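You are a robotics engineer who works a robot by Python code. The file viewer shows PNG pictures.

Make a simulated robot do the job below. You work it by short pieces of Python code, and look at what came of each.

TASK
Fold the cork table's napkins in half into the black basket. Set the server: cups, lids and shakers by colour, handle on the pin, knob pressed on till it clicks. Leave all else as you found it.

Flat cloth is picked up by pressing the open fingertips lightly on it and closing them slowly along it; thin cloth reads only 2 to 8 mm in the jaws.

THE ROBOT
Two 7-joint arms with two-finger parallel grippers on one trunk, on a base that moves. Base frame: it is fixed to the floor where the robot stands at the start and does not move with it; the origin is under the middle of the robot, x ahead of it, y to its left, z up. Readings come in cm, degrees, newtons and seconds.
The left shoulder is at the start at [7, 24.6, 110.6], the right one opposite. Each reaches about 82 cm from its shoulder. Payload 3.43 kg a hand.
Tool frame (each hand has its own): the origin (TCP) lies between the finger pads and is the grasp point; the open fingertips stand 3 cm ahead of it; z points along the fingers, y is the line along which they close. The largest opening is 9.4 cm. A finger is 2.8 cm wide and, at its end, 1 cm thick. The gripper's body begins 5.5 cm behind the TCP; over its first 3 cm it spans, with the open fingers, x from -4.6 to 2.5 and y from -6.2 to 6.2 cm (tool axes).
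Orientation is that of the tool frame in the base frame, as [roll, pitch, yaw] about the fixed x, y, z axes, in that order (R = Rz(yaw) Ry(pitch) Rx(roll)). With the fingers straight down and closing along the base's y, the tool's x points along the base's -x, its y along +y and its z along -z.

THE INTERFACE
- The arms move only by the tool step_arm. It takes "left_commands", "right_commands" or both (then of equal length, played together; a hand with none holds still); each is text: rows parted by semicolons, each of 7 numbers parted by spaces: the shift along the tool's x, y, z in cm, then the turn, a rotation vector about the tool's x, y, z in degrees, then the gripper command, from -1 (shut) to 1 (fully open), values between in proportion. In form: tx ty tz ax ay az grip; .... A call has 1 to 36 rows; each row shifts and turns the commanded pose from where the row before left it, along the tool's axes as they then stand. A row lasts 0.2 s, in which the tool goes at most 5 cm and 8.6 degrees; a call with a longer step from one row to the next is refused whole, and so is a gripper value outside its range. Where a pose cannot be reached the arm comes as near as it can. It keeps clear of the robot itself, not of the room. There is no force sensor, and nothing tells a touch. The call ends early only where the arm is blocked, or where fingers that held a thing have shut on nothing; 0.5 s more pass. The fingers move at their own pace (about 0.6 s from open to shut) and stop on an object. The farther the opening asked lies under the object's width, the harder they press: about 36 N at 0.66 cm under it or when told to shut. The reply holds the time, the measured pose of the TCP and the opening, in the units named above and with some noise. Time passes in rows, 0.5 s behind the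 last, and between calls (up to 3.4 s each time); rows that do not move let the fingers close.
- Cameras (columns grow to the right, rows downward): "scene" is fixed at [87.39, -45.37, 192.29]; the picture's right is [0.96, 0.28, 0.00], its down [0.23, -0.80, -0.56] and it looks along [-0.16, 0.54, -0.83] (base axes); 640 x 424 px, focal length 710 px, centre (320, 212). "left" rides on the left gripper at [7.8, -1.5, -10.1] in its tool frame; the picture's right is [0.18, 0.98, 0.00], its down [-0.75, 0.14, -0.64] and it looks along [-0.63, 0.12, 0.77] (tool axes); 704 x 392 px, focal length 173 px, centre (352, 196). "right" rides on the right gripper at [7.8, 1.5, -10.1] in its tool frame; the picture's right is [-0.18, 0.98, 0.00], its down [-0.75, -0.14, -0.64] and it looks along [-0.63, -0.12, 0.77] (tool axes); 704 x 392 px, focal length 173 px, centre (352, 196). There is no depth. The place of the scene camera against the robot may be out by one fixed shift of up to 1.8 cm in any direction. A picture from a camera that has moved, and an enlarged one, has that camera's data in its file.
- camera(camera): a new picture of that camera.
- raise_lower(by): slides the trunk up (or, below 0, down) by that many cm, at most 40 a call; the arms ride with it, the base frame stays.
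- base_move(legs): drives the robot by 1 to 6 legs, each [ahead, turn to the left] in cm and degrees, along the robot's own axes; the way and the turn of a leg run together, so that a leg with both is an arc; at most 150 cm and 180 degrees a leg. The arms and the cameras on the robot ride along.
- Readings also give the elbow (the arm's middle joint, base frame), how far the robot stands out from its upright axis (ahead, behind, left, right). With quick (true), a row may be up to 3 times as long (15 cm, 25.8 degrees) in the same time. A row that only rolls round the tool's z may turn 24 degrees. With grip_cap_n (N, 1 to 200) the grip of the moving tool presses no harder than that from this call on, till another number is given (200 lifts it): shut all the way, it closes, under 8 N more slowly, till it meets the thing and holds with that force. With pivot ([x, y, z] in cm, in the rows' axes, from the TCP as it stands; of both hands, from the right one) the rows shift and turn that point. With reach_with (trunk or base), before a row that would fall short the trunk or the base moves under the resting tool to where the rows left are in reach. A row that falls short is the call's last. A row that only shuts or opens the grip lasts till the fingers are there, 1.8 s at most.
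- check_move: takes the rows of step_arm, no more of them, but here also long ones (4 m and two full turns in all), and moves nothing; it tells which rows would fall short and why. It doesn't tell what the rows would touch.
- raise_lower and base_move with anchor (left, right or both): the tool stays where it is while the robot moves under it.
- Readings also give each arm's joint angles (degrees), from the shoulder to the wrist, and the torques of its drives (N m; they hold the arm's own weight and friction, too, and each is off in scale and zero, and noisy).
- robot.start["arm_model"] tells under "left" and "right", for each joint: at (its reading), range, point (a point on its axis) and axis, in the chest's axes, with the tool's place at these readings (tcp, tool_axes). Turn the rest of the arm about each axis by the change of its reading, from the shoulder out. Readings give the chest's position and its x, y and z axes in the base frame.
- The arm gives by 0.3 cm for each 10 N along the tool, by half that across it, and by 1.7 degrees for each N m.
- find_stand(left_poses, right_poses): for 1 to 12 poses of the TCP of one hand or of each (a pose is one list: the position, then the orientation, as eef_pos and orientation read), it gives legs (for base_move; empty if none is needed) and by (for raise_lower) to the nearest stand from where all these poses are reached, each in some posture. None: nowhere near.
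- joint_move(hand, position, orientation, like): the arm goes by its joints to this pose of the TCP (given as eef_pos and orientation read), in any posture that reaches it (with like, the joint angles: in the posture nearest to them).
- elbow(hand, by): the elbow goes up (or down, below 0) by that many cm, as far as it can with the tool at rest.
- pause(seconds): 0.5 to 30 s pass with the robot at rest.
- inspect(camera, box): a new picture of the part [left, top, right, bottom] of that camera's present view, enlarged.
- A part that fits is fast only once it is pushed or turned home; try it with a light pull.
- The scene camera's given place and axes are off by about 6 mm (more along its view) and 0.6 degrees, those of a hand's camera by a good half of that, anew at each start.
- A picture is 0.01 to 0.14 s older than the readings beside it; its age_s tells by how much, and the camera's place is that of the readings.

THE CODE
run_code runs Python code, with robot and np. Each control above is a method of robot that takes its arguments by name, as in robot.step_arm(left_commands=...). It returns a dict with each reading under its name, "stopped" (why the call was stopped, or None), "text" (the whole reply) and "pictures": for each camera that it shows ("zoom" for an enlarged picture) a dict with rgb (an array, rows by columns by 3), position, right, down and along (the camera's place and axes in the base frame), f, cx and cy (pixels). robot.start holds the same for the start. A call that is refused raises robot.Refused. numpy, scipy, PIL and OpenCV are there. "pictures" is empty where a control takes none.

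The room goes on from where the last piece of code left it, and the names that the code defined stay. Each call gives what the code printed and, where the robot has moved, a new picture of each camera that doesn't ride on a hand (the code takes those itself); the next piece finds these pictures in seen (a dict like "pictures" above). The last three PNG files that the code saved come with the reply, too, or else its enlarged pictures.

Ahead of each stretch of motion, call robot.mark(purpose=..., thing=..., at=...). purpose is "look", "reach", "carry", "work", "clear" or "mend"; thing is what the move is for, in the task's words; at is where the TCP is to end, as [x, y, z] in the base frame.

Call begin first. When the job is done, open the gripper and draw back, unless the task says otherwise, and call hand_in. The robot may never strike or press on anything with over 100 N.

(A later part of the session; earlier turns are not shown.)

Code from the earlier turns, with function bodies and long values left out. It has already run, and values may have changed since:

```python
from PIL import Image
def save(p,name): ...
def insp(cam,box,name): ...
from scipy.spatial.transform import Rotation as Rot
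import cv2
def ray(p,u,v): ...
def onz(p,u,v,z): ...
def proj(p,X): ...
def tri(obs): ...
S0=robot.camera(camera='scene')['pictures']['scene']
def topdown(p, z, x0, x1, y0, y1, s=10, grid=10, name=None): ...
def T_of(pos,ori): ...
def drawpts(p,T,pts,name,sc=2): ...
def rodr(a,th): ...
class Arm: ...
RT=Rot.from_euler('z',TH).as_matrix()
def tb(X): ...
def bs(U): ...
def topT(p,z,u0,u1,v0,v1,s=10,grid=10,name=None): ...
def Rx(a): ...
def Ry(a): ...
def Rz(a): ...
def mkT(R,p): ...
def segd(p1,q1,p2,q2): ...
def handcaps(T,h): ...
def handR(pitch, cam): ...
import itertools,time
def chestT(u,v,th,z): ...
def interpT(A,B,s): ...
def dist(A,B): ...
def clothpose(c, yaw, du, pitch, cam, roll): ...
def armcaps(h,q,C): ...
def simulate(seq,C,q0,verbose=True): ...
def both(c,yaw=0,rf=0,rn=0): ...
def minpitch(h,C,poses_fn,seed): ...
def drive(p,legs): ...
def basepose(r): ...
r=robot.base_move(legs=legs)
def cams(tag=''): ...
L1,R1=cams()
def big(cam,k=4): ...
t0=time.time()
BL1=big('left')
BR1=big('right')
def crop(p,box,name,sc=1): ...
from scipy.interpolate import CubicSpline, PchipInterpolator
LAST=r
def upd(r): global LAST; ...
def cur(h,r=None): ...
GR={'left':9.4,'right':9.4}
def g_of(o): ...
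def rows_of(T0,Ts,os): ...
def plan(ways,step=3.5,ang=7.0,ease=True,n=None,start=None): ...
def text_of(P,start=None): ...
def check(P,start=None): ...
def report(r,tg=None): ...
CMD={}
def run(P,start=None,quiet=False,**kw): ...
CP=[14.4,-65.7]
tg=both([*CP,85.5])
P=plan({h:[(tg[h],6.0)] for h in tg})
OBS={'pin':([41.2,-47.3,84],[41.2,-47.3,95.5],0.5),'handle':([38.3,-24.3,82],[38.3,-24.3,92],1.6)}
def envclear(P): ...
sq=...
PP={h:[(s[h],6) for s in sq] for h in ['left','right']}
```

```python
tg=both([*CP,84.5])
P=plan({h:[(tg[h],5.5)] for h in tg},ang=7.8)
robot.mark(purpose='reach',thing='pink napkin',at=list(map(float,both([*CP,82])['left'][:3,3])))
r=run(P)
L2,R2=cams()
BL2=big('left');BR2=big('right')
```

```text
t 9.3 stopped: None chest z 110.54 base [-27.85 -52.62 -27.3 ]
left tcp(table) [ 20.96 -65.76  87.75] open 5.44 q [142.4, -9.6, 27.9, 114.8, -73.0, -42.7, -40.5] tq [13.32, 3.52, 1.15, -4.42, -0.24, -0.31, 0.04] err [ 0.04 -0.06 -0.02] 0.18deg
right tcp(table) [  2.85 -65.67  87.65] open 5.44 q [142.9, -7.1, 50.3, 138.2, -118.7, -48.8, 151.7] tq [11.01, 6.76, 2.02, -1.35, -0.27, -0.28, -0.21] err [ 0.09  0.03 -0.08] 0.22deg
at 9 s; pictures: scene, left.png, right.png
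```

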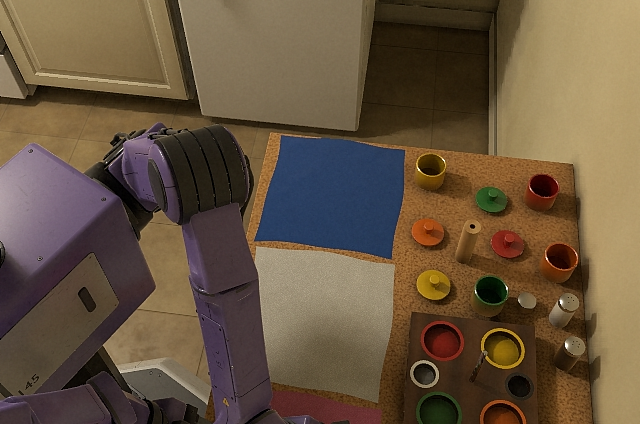

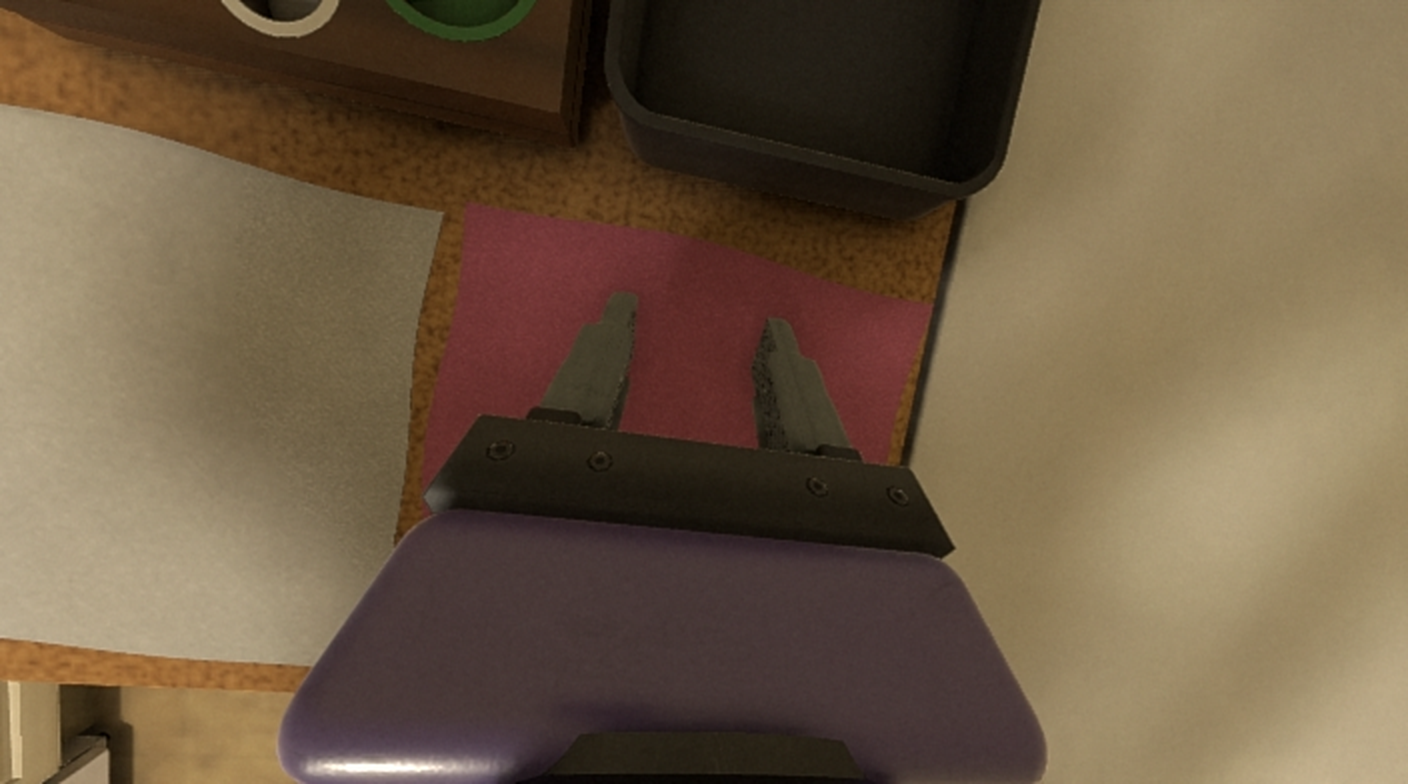

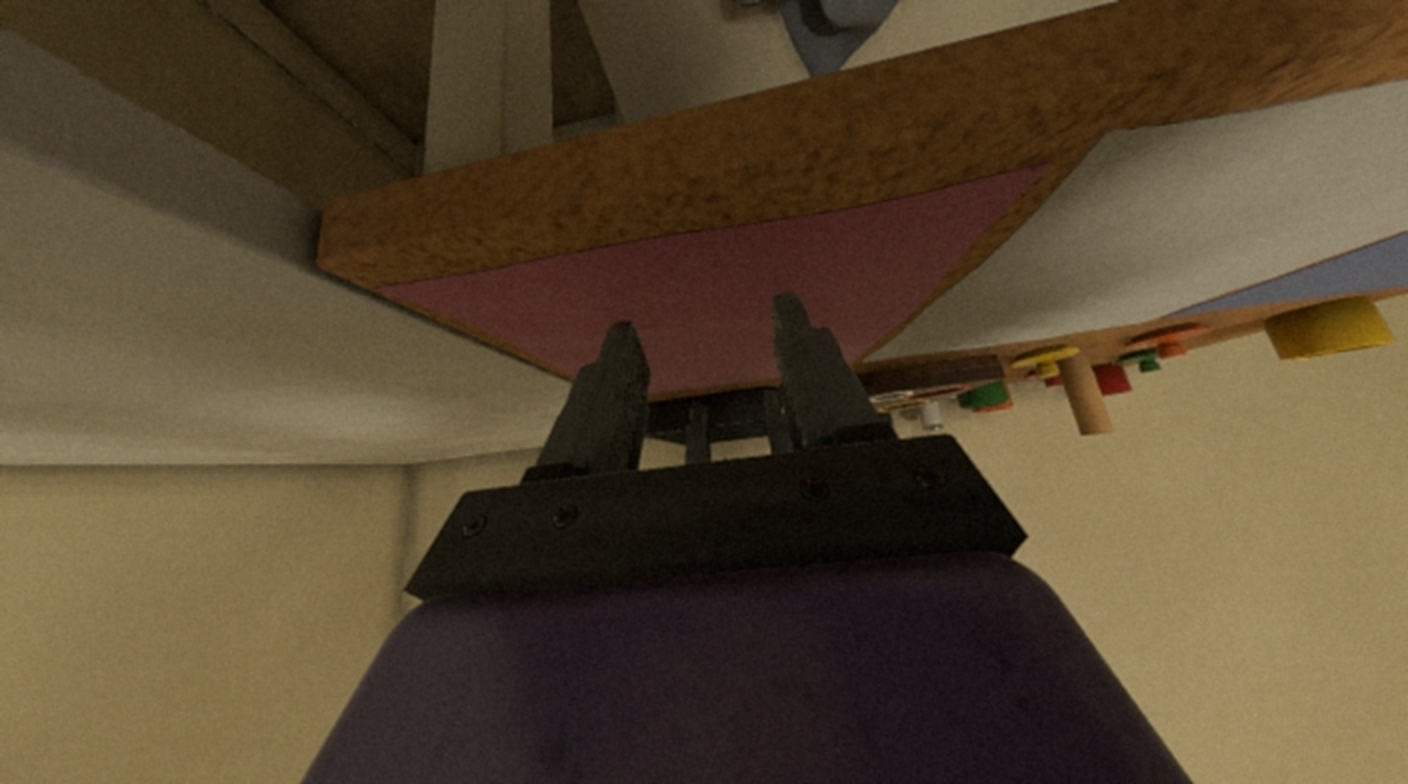

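```python
def t3(obs):
    X,e=tri(obs);return tb(X),e
print('pink far-left',t3([(L2,233.2,103),(L1,287,122),(R1,501,152)]))
print('white far-right',t3([(L2,221.5,106),(L1,290.5,120.5),(R1,505.5,150.5)]))
print('pink near-right',t3([(R2,187,143.5),(R1,324,131)]))
print('pink near-left',t3([(R2,526,81.7),(R1,470,15.5)]))
print('table corner',t3([(R2,159,131.5),(R1,317.5,130)]))
topT(BL2,82,-5,45,-85,-25,s=20,name='a.png');topT(BR2,82,-5,45,-85,-25,s=20,name='b.png');topT(BL2,85.3,15,45,-85,-25,s=20,grid=5,name='c.png');
```

```text
pink far-left (array([ 26.69, -53.37,  81.73]), array([0.48, 0.26, 0.46]))
white far-right (array([ 26.43, -52.59,  82.02]), array([0.24, 0.09, 0.28]))
pink near-right (array([  1.4 , -78.27,  82.11]), array([0.07, 0.07]))
pink near-left (array([  2.26, -52.79,  81.96]), array([0.04, 0.04]))
table corner (array([  0.5 , -79.45,  81.39]), array([0.24, 0.24]))
at 9 s; pictures: a.png, b.png, c.png
```

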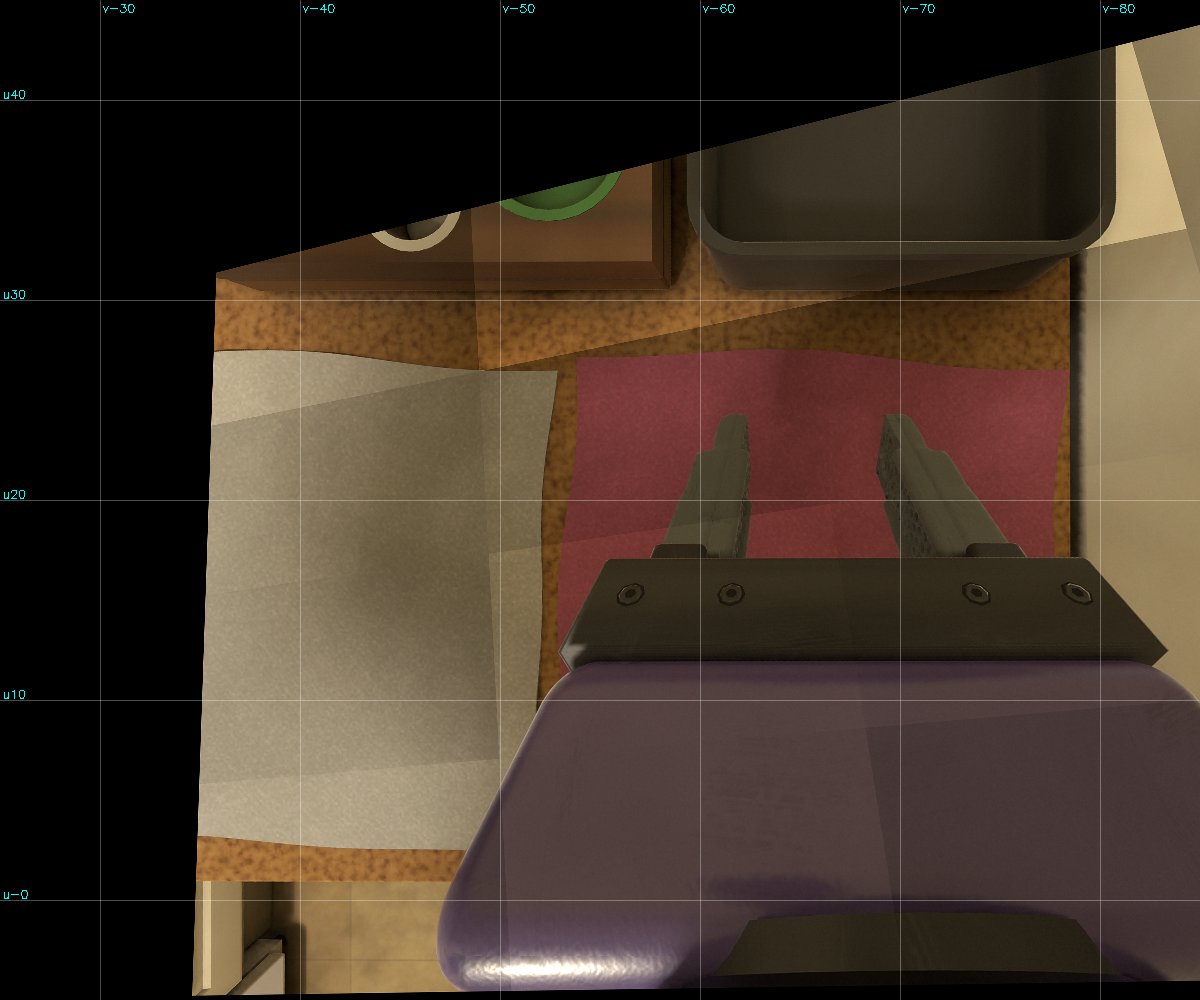

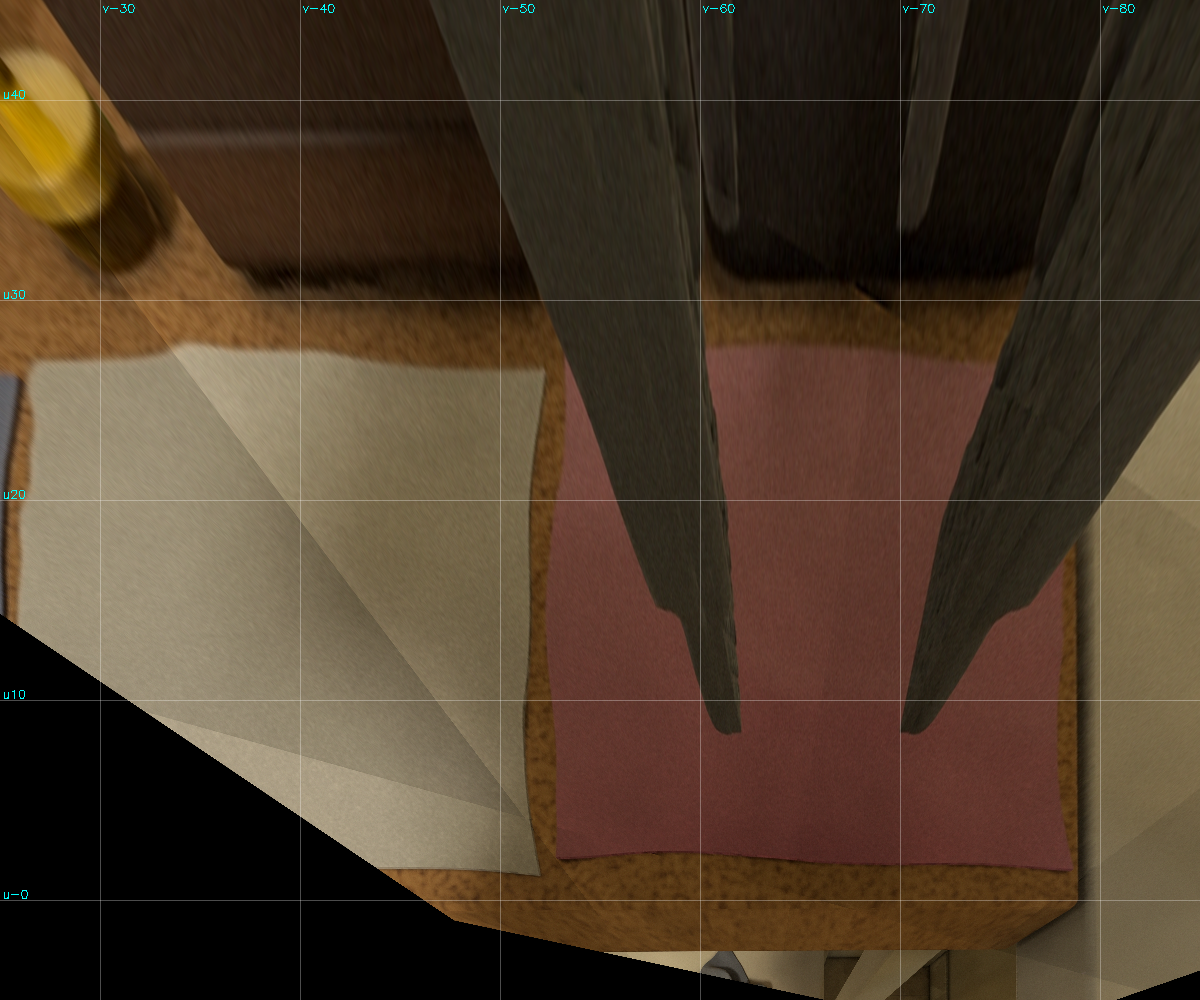

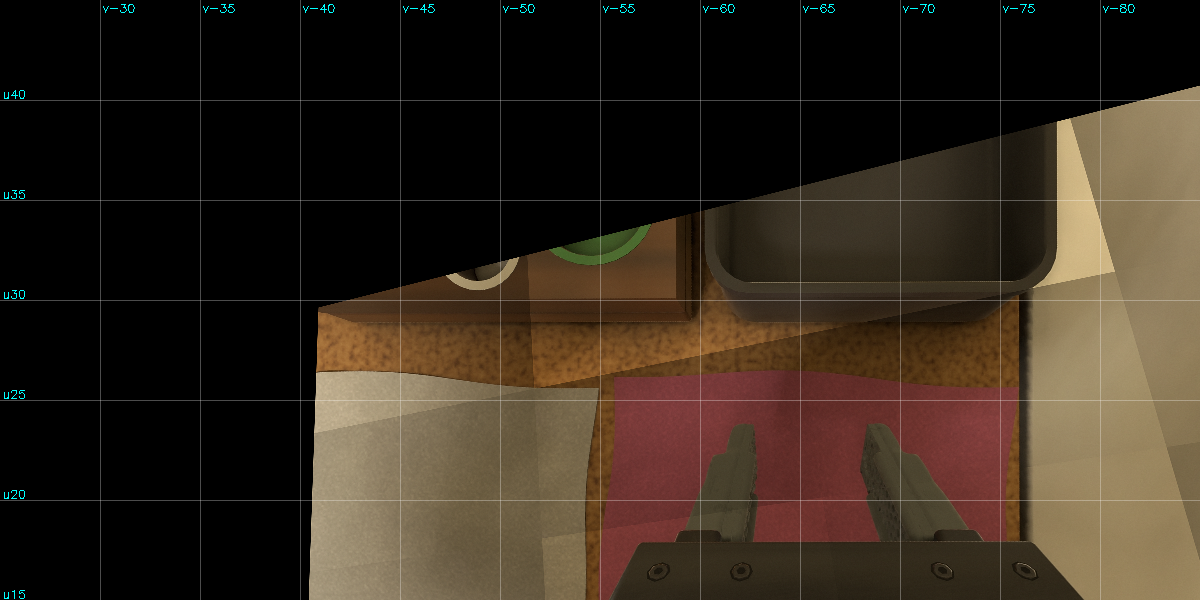

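```python
def lin(tg,n,o=None,start=None,w=None):
    w=np.ones(n) if w is None else np.array(w,float)
    s=np.cumsum(w)/w.sum()
    P={}
    for h in tg:
        A=(start or {}).get(h,cur(h));o1=GR[h] if o is None else (o[h] if isinstance(o,dict) else o)
        P[h]=[(interpT(A,tg[h],x),GR[h]*(1-x)+o1*x) for x in s]
    return P
tg={'left':both([14.4,-65.75,81.8])['left'],'right':both([14.4,-65.5,81.8])['right']}
r=run(lin(tg,5,w=[1,1.2,0.9,0.5,0.3]))
L3,R3=cams()
```

```text
t 10.9 stopped: None chest z 110.61 base [-27.84 -52.63 -27.3 ]
left tcp(table) [ 20.96 -65.71  85.37] open 5.44 q [137.4, -9.3, 27.4, 113.8, -79.6, -44.0, -34.4] tq [9.9, 1.55, 1.96, -3.07, 0.11, 0.37, -0.07] err [0.03 0.04 0.3 ] 0.32deg
right tcp(table) [  2.73 -65.56  85.34] open 5.44 q [133.4, -5.8, 48.8, 136.6, -121.1, -56.4, 152.4] tq [7.48, 2.51, 1.68, 0.26, 0.3, 0.5, -0.15] err [-0.02 -0.06  0.31] 0.19deg
at 11 s; pictures: scene, left.png, right.png
```

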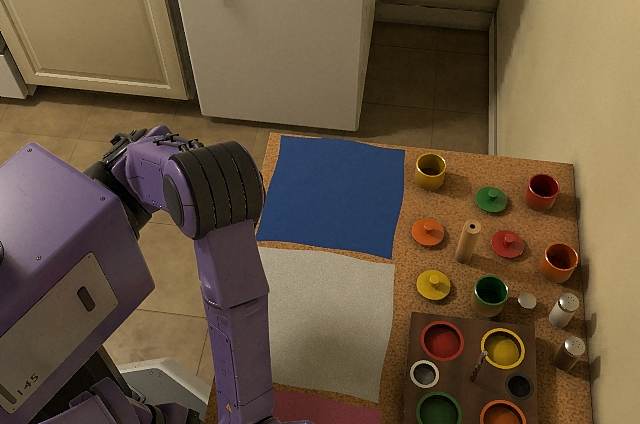

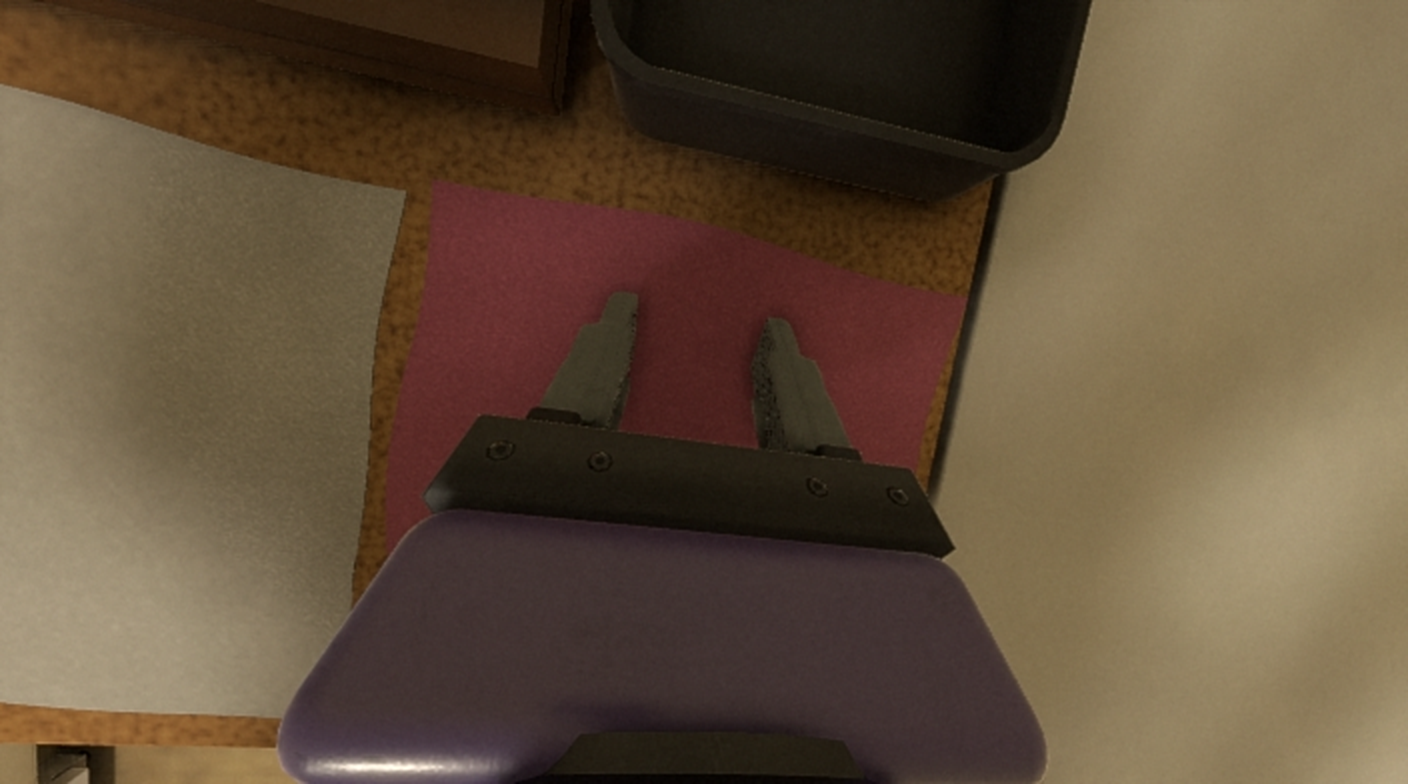

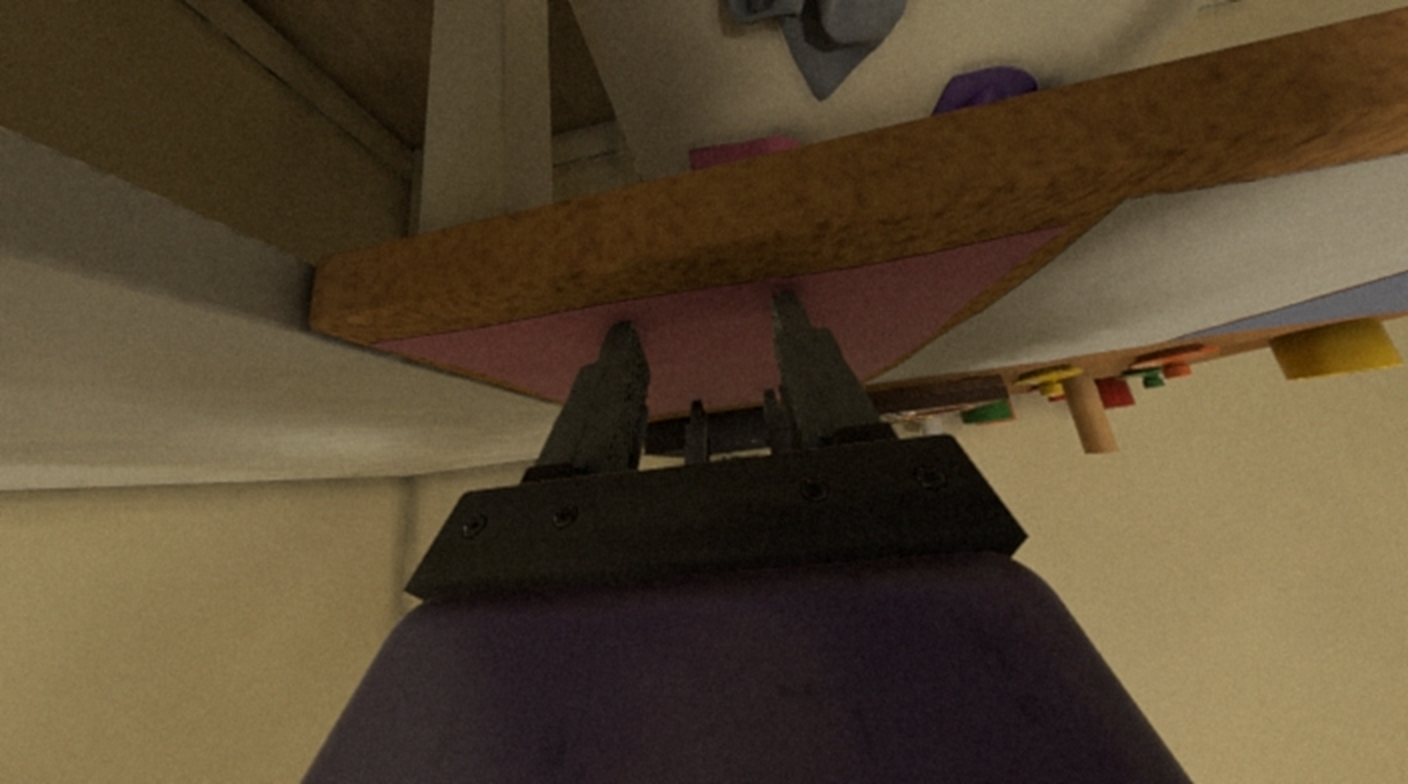

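```python
def gripboth(os,hands=('left','right'),**kw):
    s='; '.join('0 0 0 0 0 0 %.3f'%g_of(o) for o in os)
    r=upd(robot.step_arm(**{h+'_commands':s for h in hands},**kw))
    for h in hands: GR[h]=os[-1]
    report(r,{h:CMD[h] for h in hands})
    return r
robot.mark(purpose='work',thing='pink napkin',at=list(map(float,CMD['left'][:3,3])))
r=gripboth([4.9,4.3,3.7,3.1,2.5,1.9,1.3,0.7,0,0])
L3,R3=cams()
```

```text
t 13.8 stopped: None chest z 110.59 base [-27.84 -52.63 -27.3 ]
left tcp(table) [ 20.87 -65.79  85.37] open 0.18 q [137.4, -9.3, 27.5, 113.8, -79.6, -43.8, -34.3] tq [10.65, 2.68, 0.8, -3.27, -0.07, -0.04, 0.04] err [-0.05 -0.04  0.3 ] 0.41deg
right tcp(table) [  2.68 -65.56  85.34] open 0.2 q [133.5, -5.9, 48.9, 136.6, -120.9, -56.2, 151.8] tq [8.81, 3.01, 1.84, 0.75, 0.4, 0.5, -0.16] err [-0.07 -0.06  0.31] 0.32deg
at 14 s; pictures: scene, left.png, right.png
```

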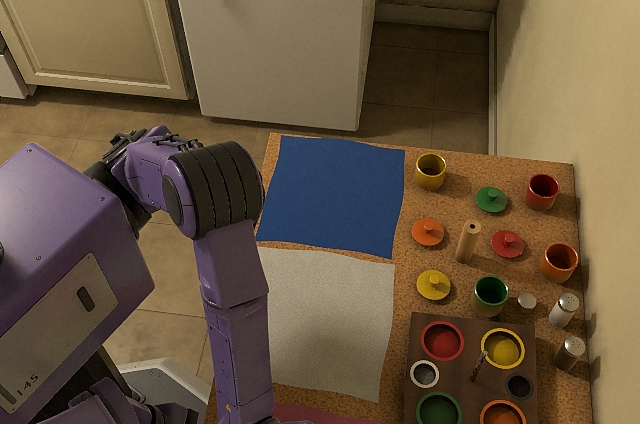

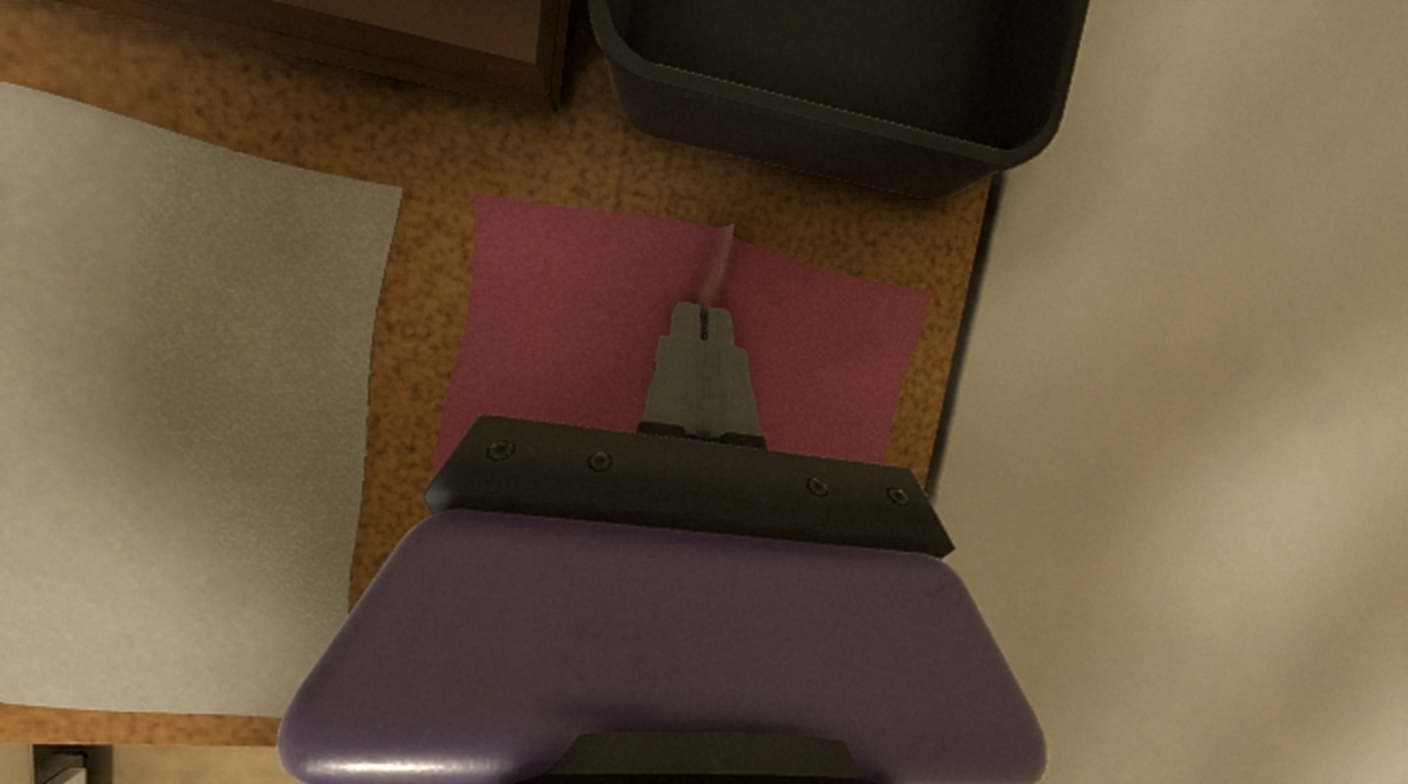

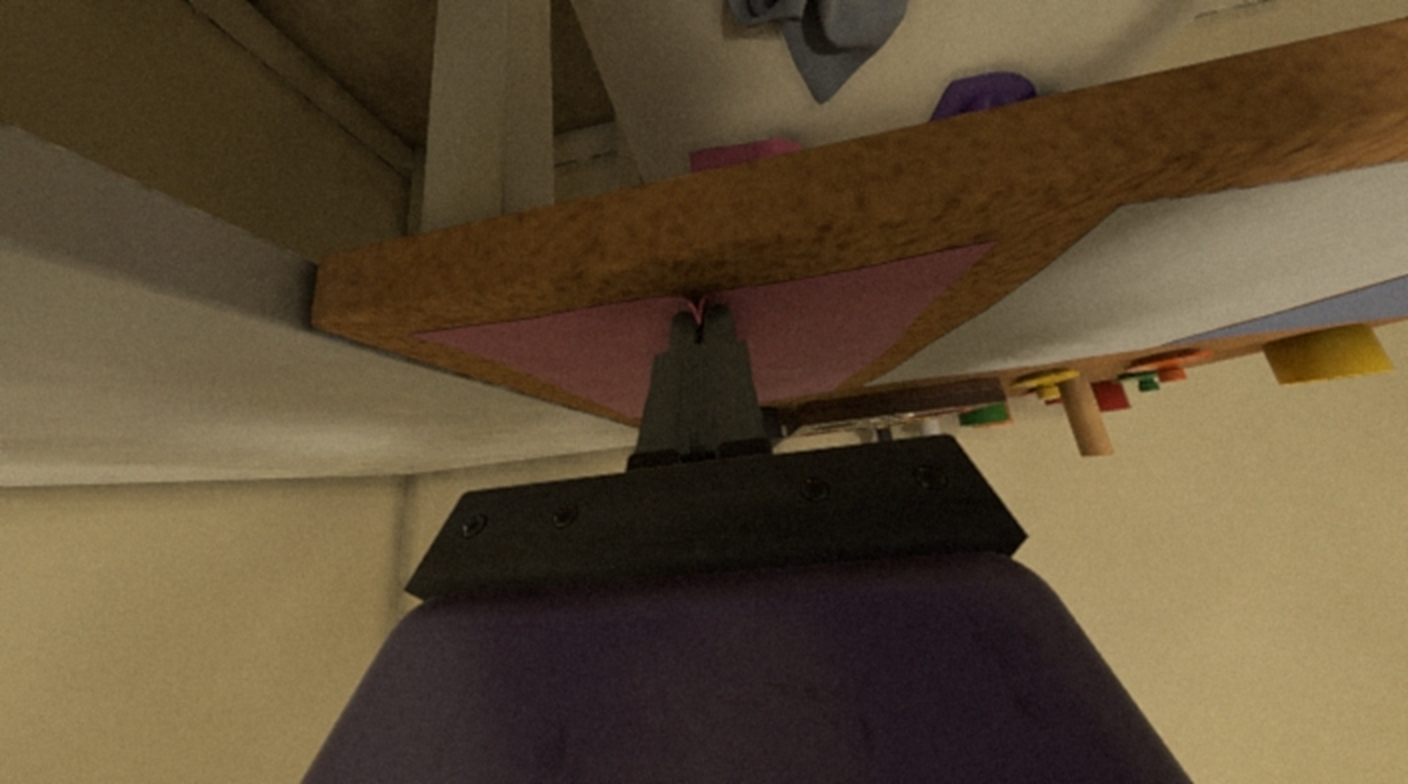

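```python
robot.mark(purpose='work',thing='pink napkin',at=list(map(float,both([16,-66.5,97])['left'][:3,3])))
w1=both([14.4,-65.7,90]);w2=both([16,-66.5,97])
P=plan({h:[(w1[h],0),(w2[h],0)] for h in w1},step=2.0,start=dict(CMD))
r=run(P,start=dict(CMD))
L3,R3=cams()
```

```text
t 16.8 stopped: None chest z 110.57 base [-27.85 -52.63 -27.3 ]
left tcp(table) [ 22.58 -66.44 100.32] open 0.18 q [152.6, 5.5, 35.9, 112.2, -54.6, -59.1, -59.5] tq [12.76, 2.48, 2.61, -6.39, -0.52, -0.2, 0.08] err [0.05 0.06 0.05] 0.17deg
right tcp(table) [  4.39 -66.62 100.3 ] open 0.2 q [154.3, 14.5, 59.5, 137.5, -82.2, -46.3, 109.6] tq [10.09, 4.29, 2.5, -3.24, -0.4, -0.18, -0.17] err [ 0.03 -0.12  0.07] 0.47deg
at 18 s; pictures: scene, left.png, right.png
```

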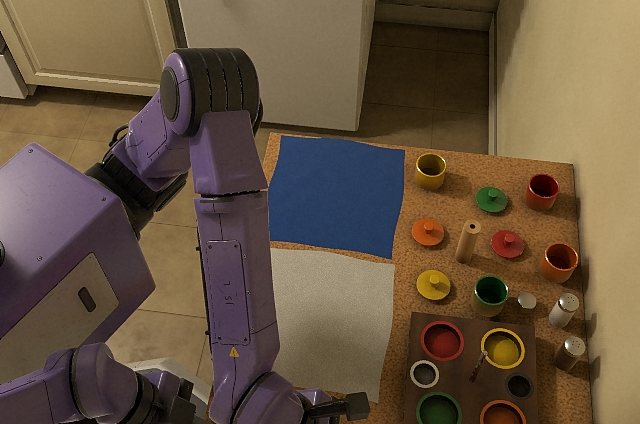

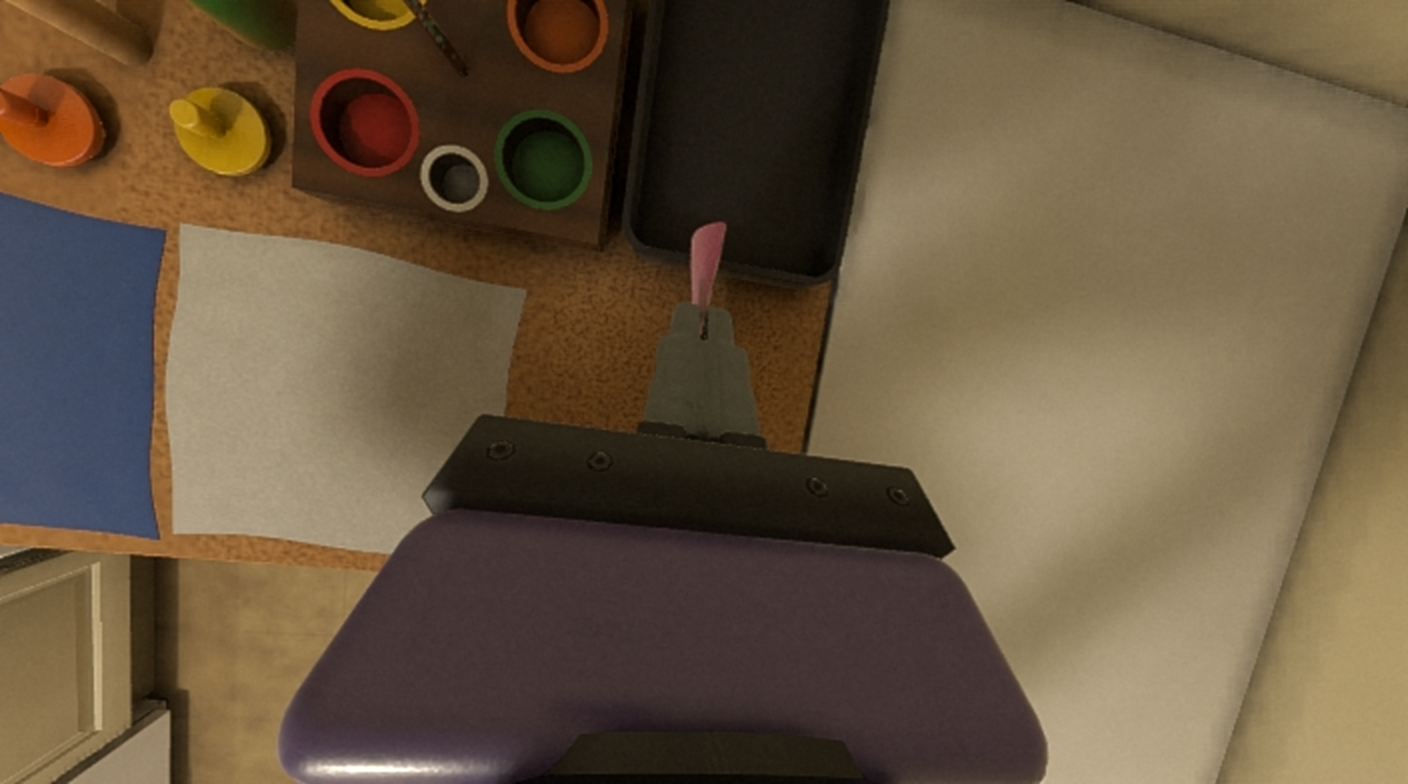

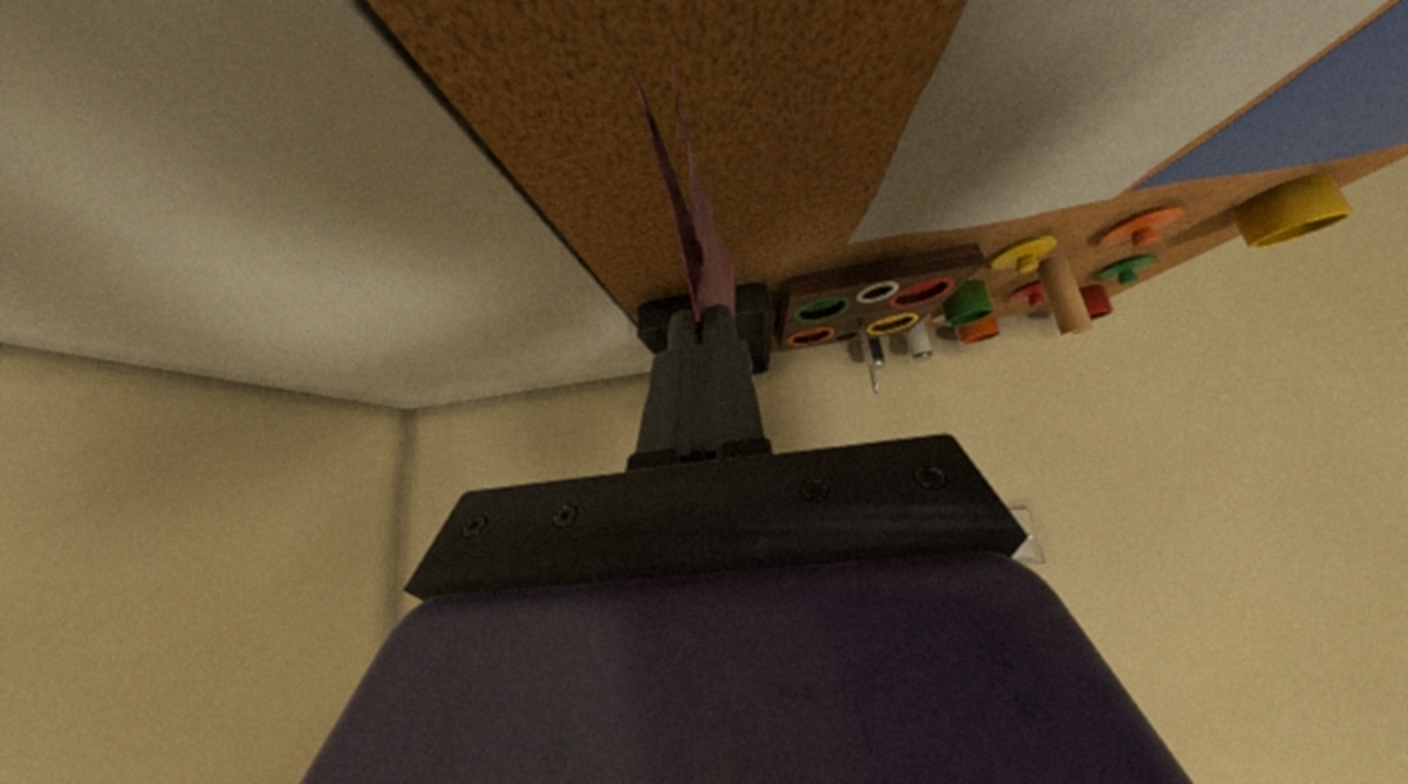

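```python
def onu(p,x,y,u):
    o,d=ray(p,x,y);o=tb(o);d=d@RT;return o+d*(u-o[0])/d[0]
for u in [3.3,3.8]:print(onu(R3,316,33,u),onu(R3,338,33,u))
BL3=big('left');BR3=big('right')
topT(BL3,85.3,15,60,-85,-25,s=20,grid=5,name='c.png');
crop(BR3,(1100,50,1700,750),'a.png')
UC=44.6
def layways(z0=0.0,vs=0.0):
    return [both([UC-6,-74.5,98.5],0,25,10),both([UC,-76.3+vs,96],0,33,15),both([UC,-75.8+vs,92.8+z0],0,35,18),both([UC,-71.5+vs,91.3+z0],0,35,23),both([UC,-67.3+vs,88+z0],0,35,28),both([UC,-64.8+vs,83.9+z0],0,35,30)]
ws=layways()
P=plan({h:[(w[h],0) for w in ws] for h in ['left','right']},step=2.5,start=dict(CMD))
check(P,dict(CMD));print(envclear(P))
```

```text
[  3.3  -67.96  86.09] [  3.3  -66.06  86.71]
[  3.8  -68.09  85.31] [  3.8  -66.1   85.96]
22 rows
right hand would fall short: row 22 (row 22: the arm would meet the robot's body; short by 0.9 cm and 0.0 degrees; no clear posture reaches the last pose from here; it does with the base 10.0 cm ahead and 0.0 to the left; it does with the tool turned by [2.0, -13.0, 7.0] degrees about the base axes; with reach_with the robot looks for a place from which the rows are in reach)
{'left pin': 2.6, 'left handle': 24.2, 'left z': 86.9, 'right pin': 12.5, 'right handle': 29.0, 'right z': 86.9, 'hands': 5.9}
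at 18 s; pictures: scene, c.png, a.png
```

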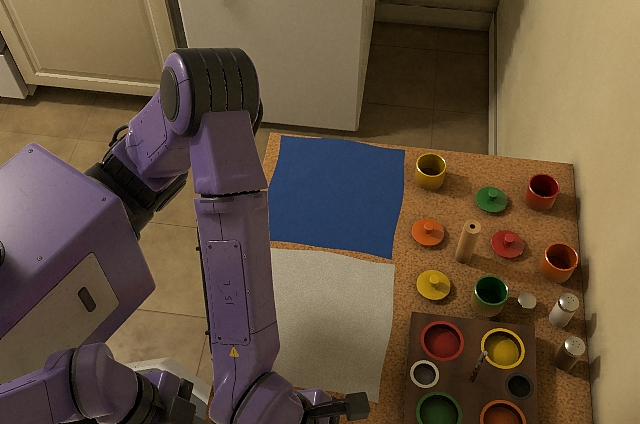

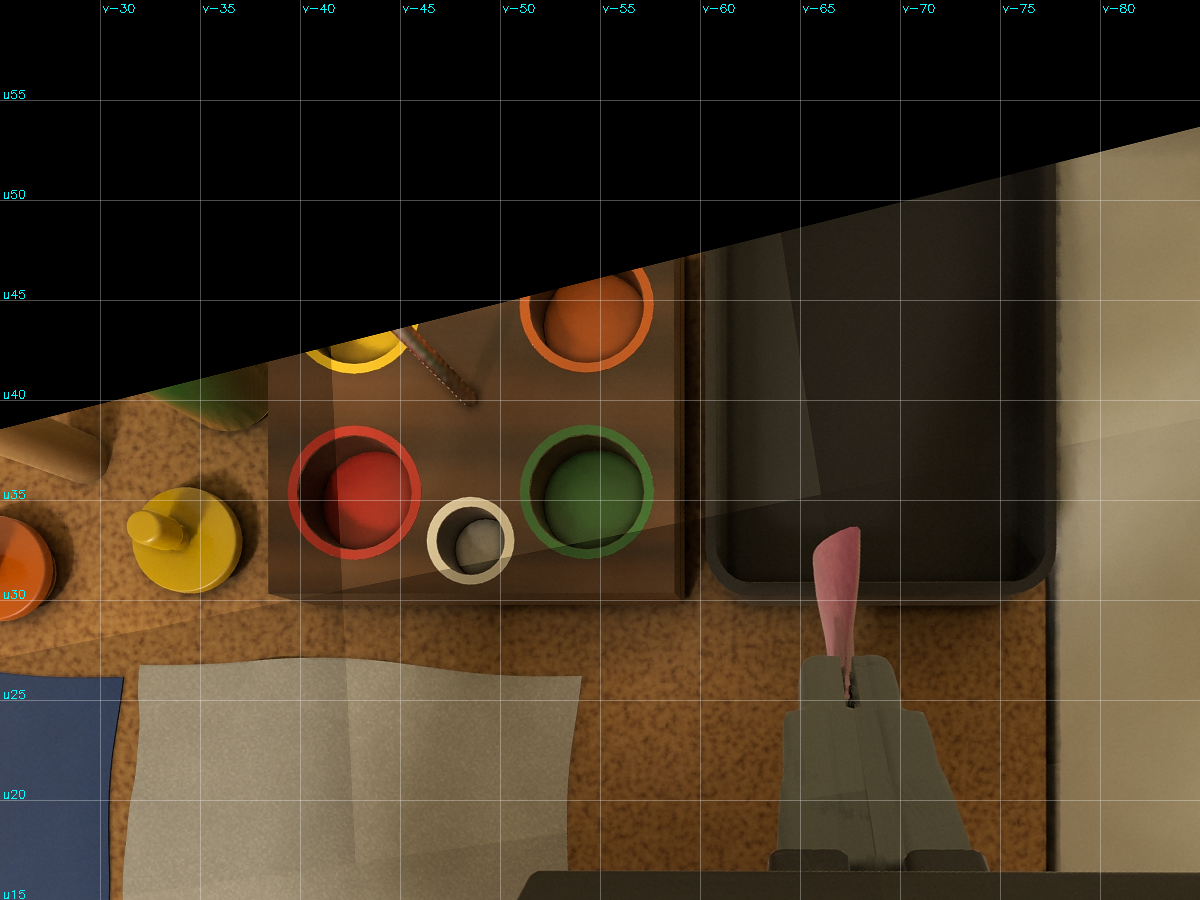

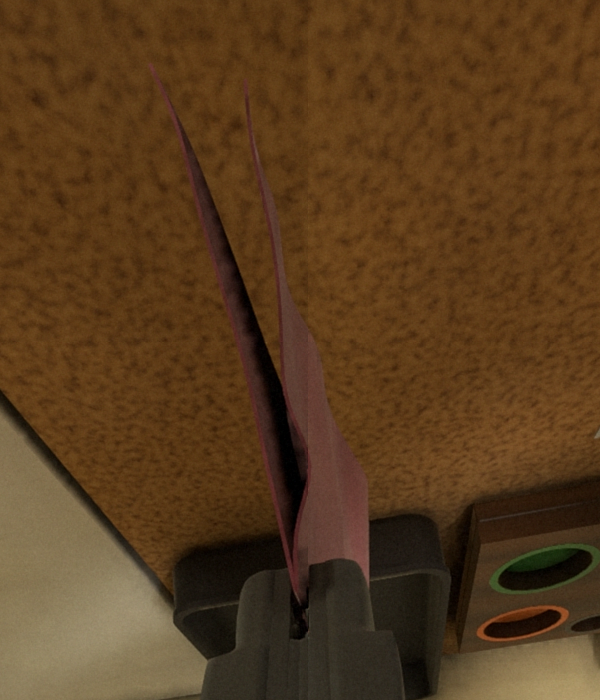

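```python
def layways(z0=0.0,vs=0.0,rn=25,rf=32):
    return [both([UC-3,-74.8,98.5],0,25,12),both([UC,-76.3+vs,96],0,30,15),both([UC,-75.9+vs,93.0+z0],0,rf,18),both([UC,-71.5+vs,91.3+z0],0,rf,21),both([UC,-67.5+vs,88+z0],0,rf,rn),both([UC,-65.0+vs,83.9+z0],0,rf,rn)]
for rn in [27,24,21]:
    ws=[both([20,-67.8,99],0,4,2)]+layways(rn=rn)+[both([UC,-63.6,86],0,32,rn-2),both([UC-2,-63,93],0,20,10)]
    P=plan({h:[(w[h],0) for w in ws] for h in ['left','right']},step=2.5,start=dict(CMD))
    check(P,dict(CMD));print(envclear(P))
```

```text
27 rows
every row is in reach
{'left pin': 3.6, 'left handle': 24.9, 'left z': 87.5, 'right pin': 12.3, 'right handle': 28.5, 'right z': 87.3, 'hands': 6.0}
27 rows
every row is in reach
{'left pin': 3.6, 'left handle': 24.9, 'left z': 87.5, 'right pin': 12.5, 'right handle': 28.9, 'right z': 87.6, 'hands': 6.0}
27 rows
every row is in reach
{'left pin': 3.5, 'left handle': 24.9, 'left z': 87.6, 'right pin': 12.7, 'right handle': 29.3, 'right z': 87.8, 'hands': 6.0}
at 18 s; pictures: scene
```

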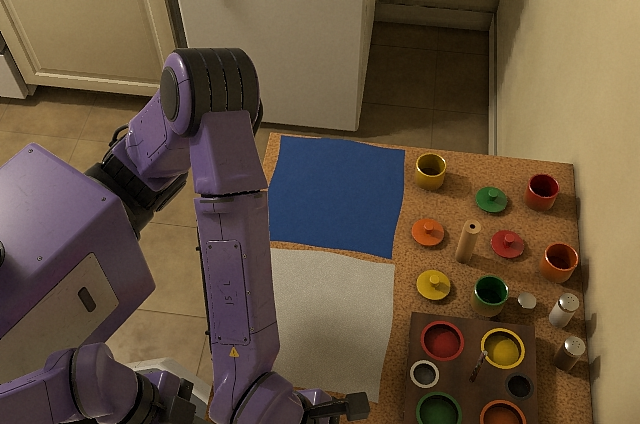

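```python
LW=layways(rn=25)
ws=[both([20,-67.8,99],0,4,2)]+LW[:3]
robot.mark(purpose='carry',thing='pink napkin',at=list(map(float,LW[-1]['left'][:3,3])))
P=plan({h:[(w[h],0) for w in ws] for h in ['left','right']},step=2.5,start=dict(CMD))
r=run(P,start=dict(CMD))
L4,R4=cams()
```

```text
t 21.4 stopped: None chest z 110.58 base [-27.85 -52.63 -27.3 ]
left tcp(table) [ 51.12 -74.12  95.79] open 0.18 q [104.8, 12.7, 46.2, 44.2, -54.0, -35.4, -104.7] tq [21.9, -0.49, 4.77, -5.68, -0.01, 0.45, 0.05] err [-0.    0.04  0.02] 0.32deg
right tcp(table) [ 32.92 -75.01  95.95] open 0.2 q [118.4, -8.5, 49.2, 69.2, -74.3, -53.0, 63.5] tq [20.15, 4.06, 3.87, -4.17, -0.5, -0.08, -0.2] err [-0.03 -0.11 -0.12] 0.25deg
at 22 s; pictures: scene, left.png, right.png
```

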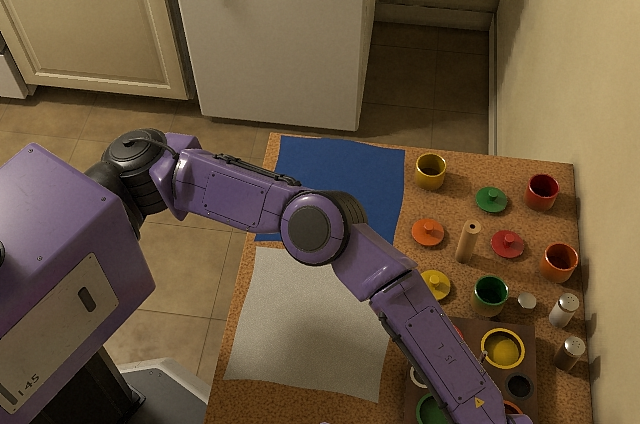

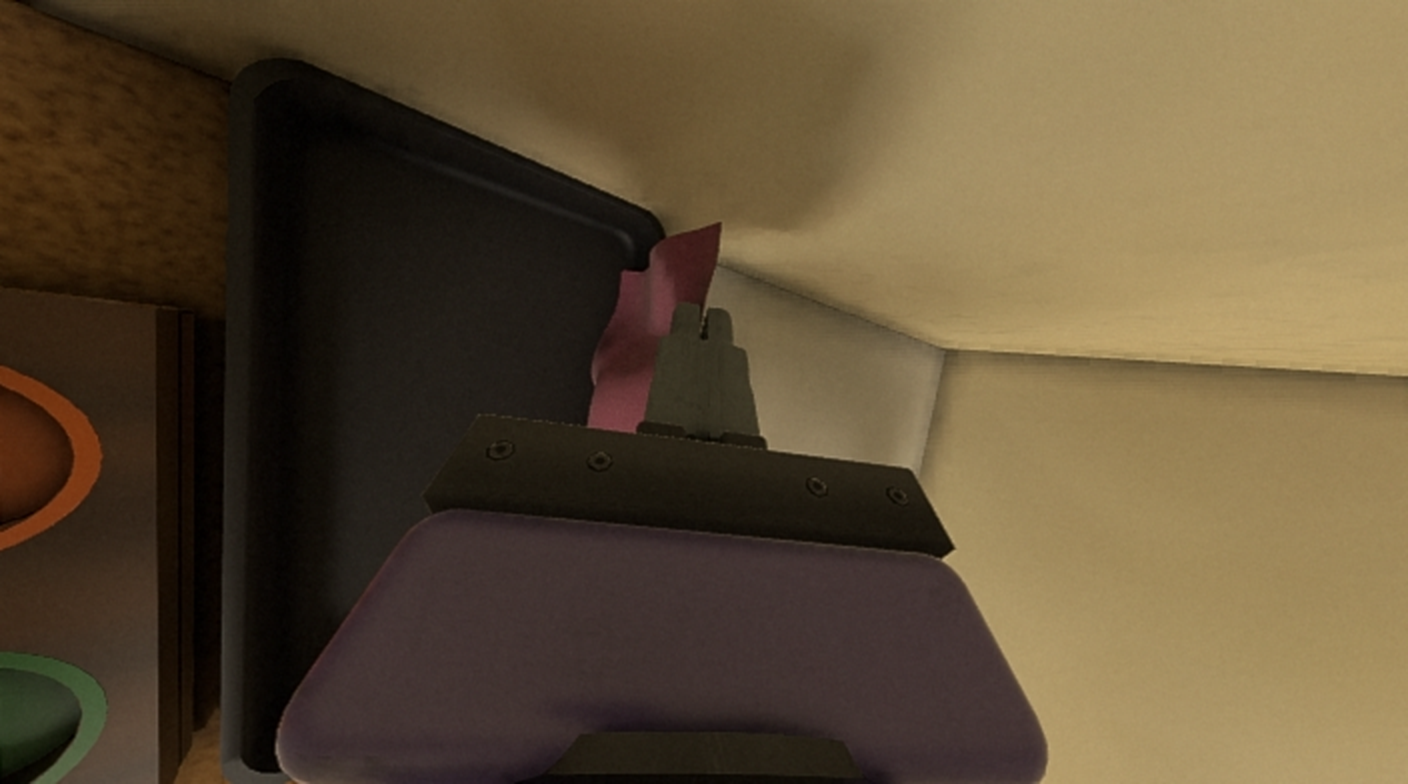

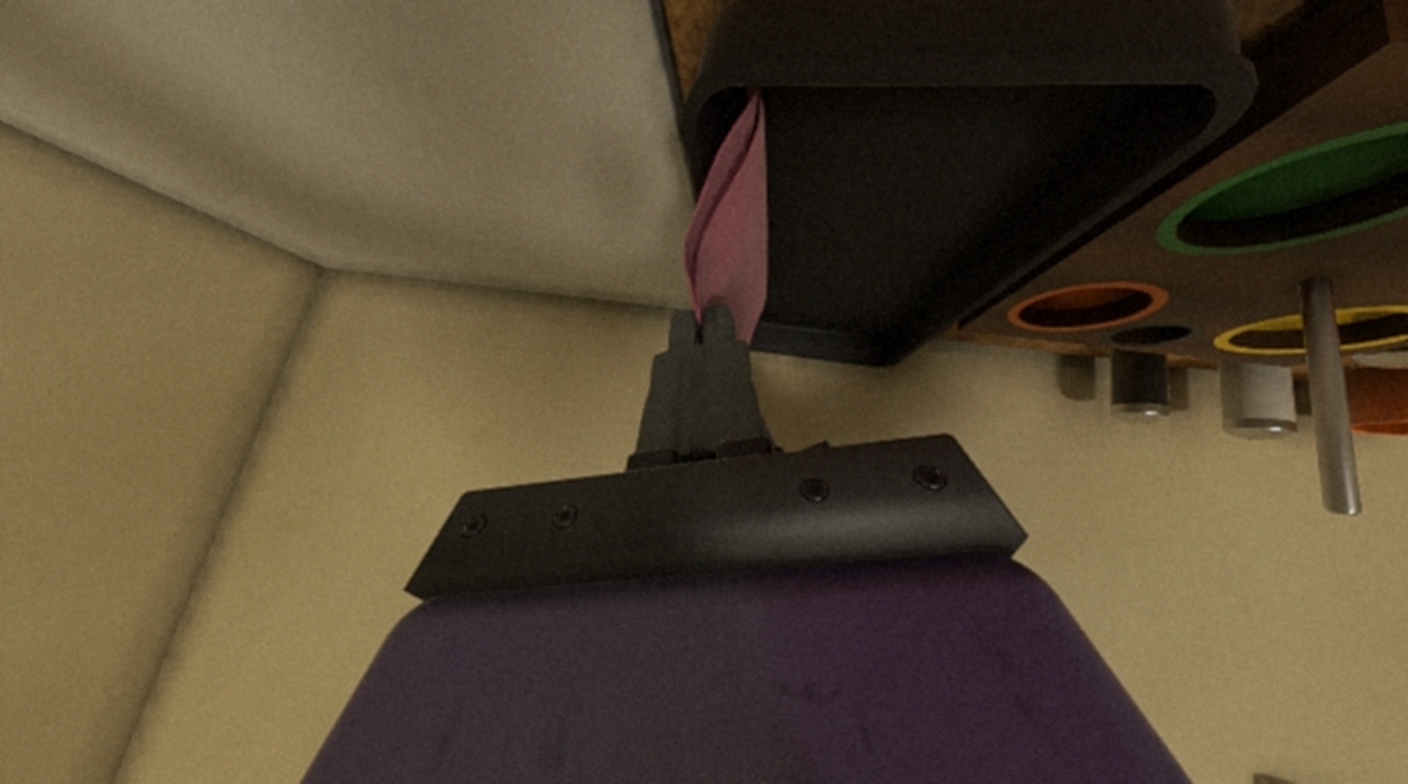

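```python
BL4=big('left');BR4=big('right')
topT(BL4,82.3,25,65,-90,-45,s=20,grid=5,name='a.png');topT(BL4,85.3,25,65,-90,-45,s=20,grid=5,name='b.png');
```

```text
at 22 s; pictures: a.png, b.png
```

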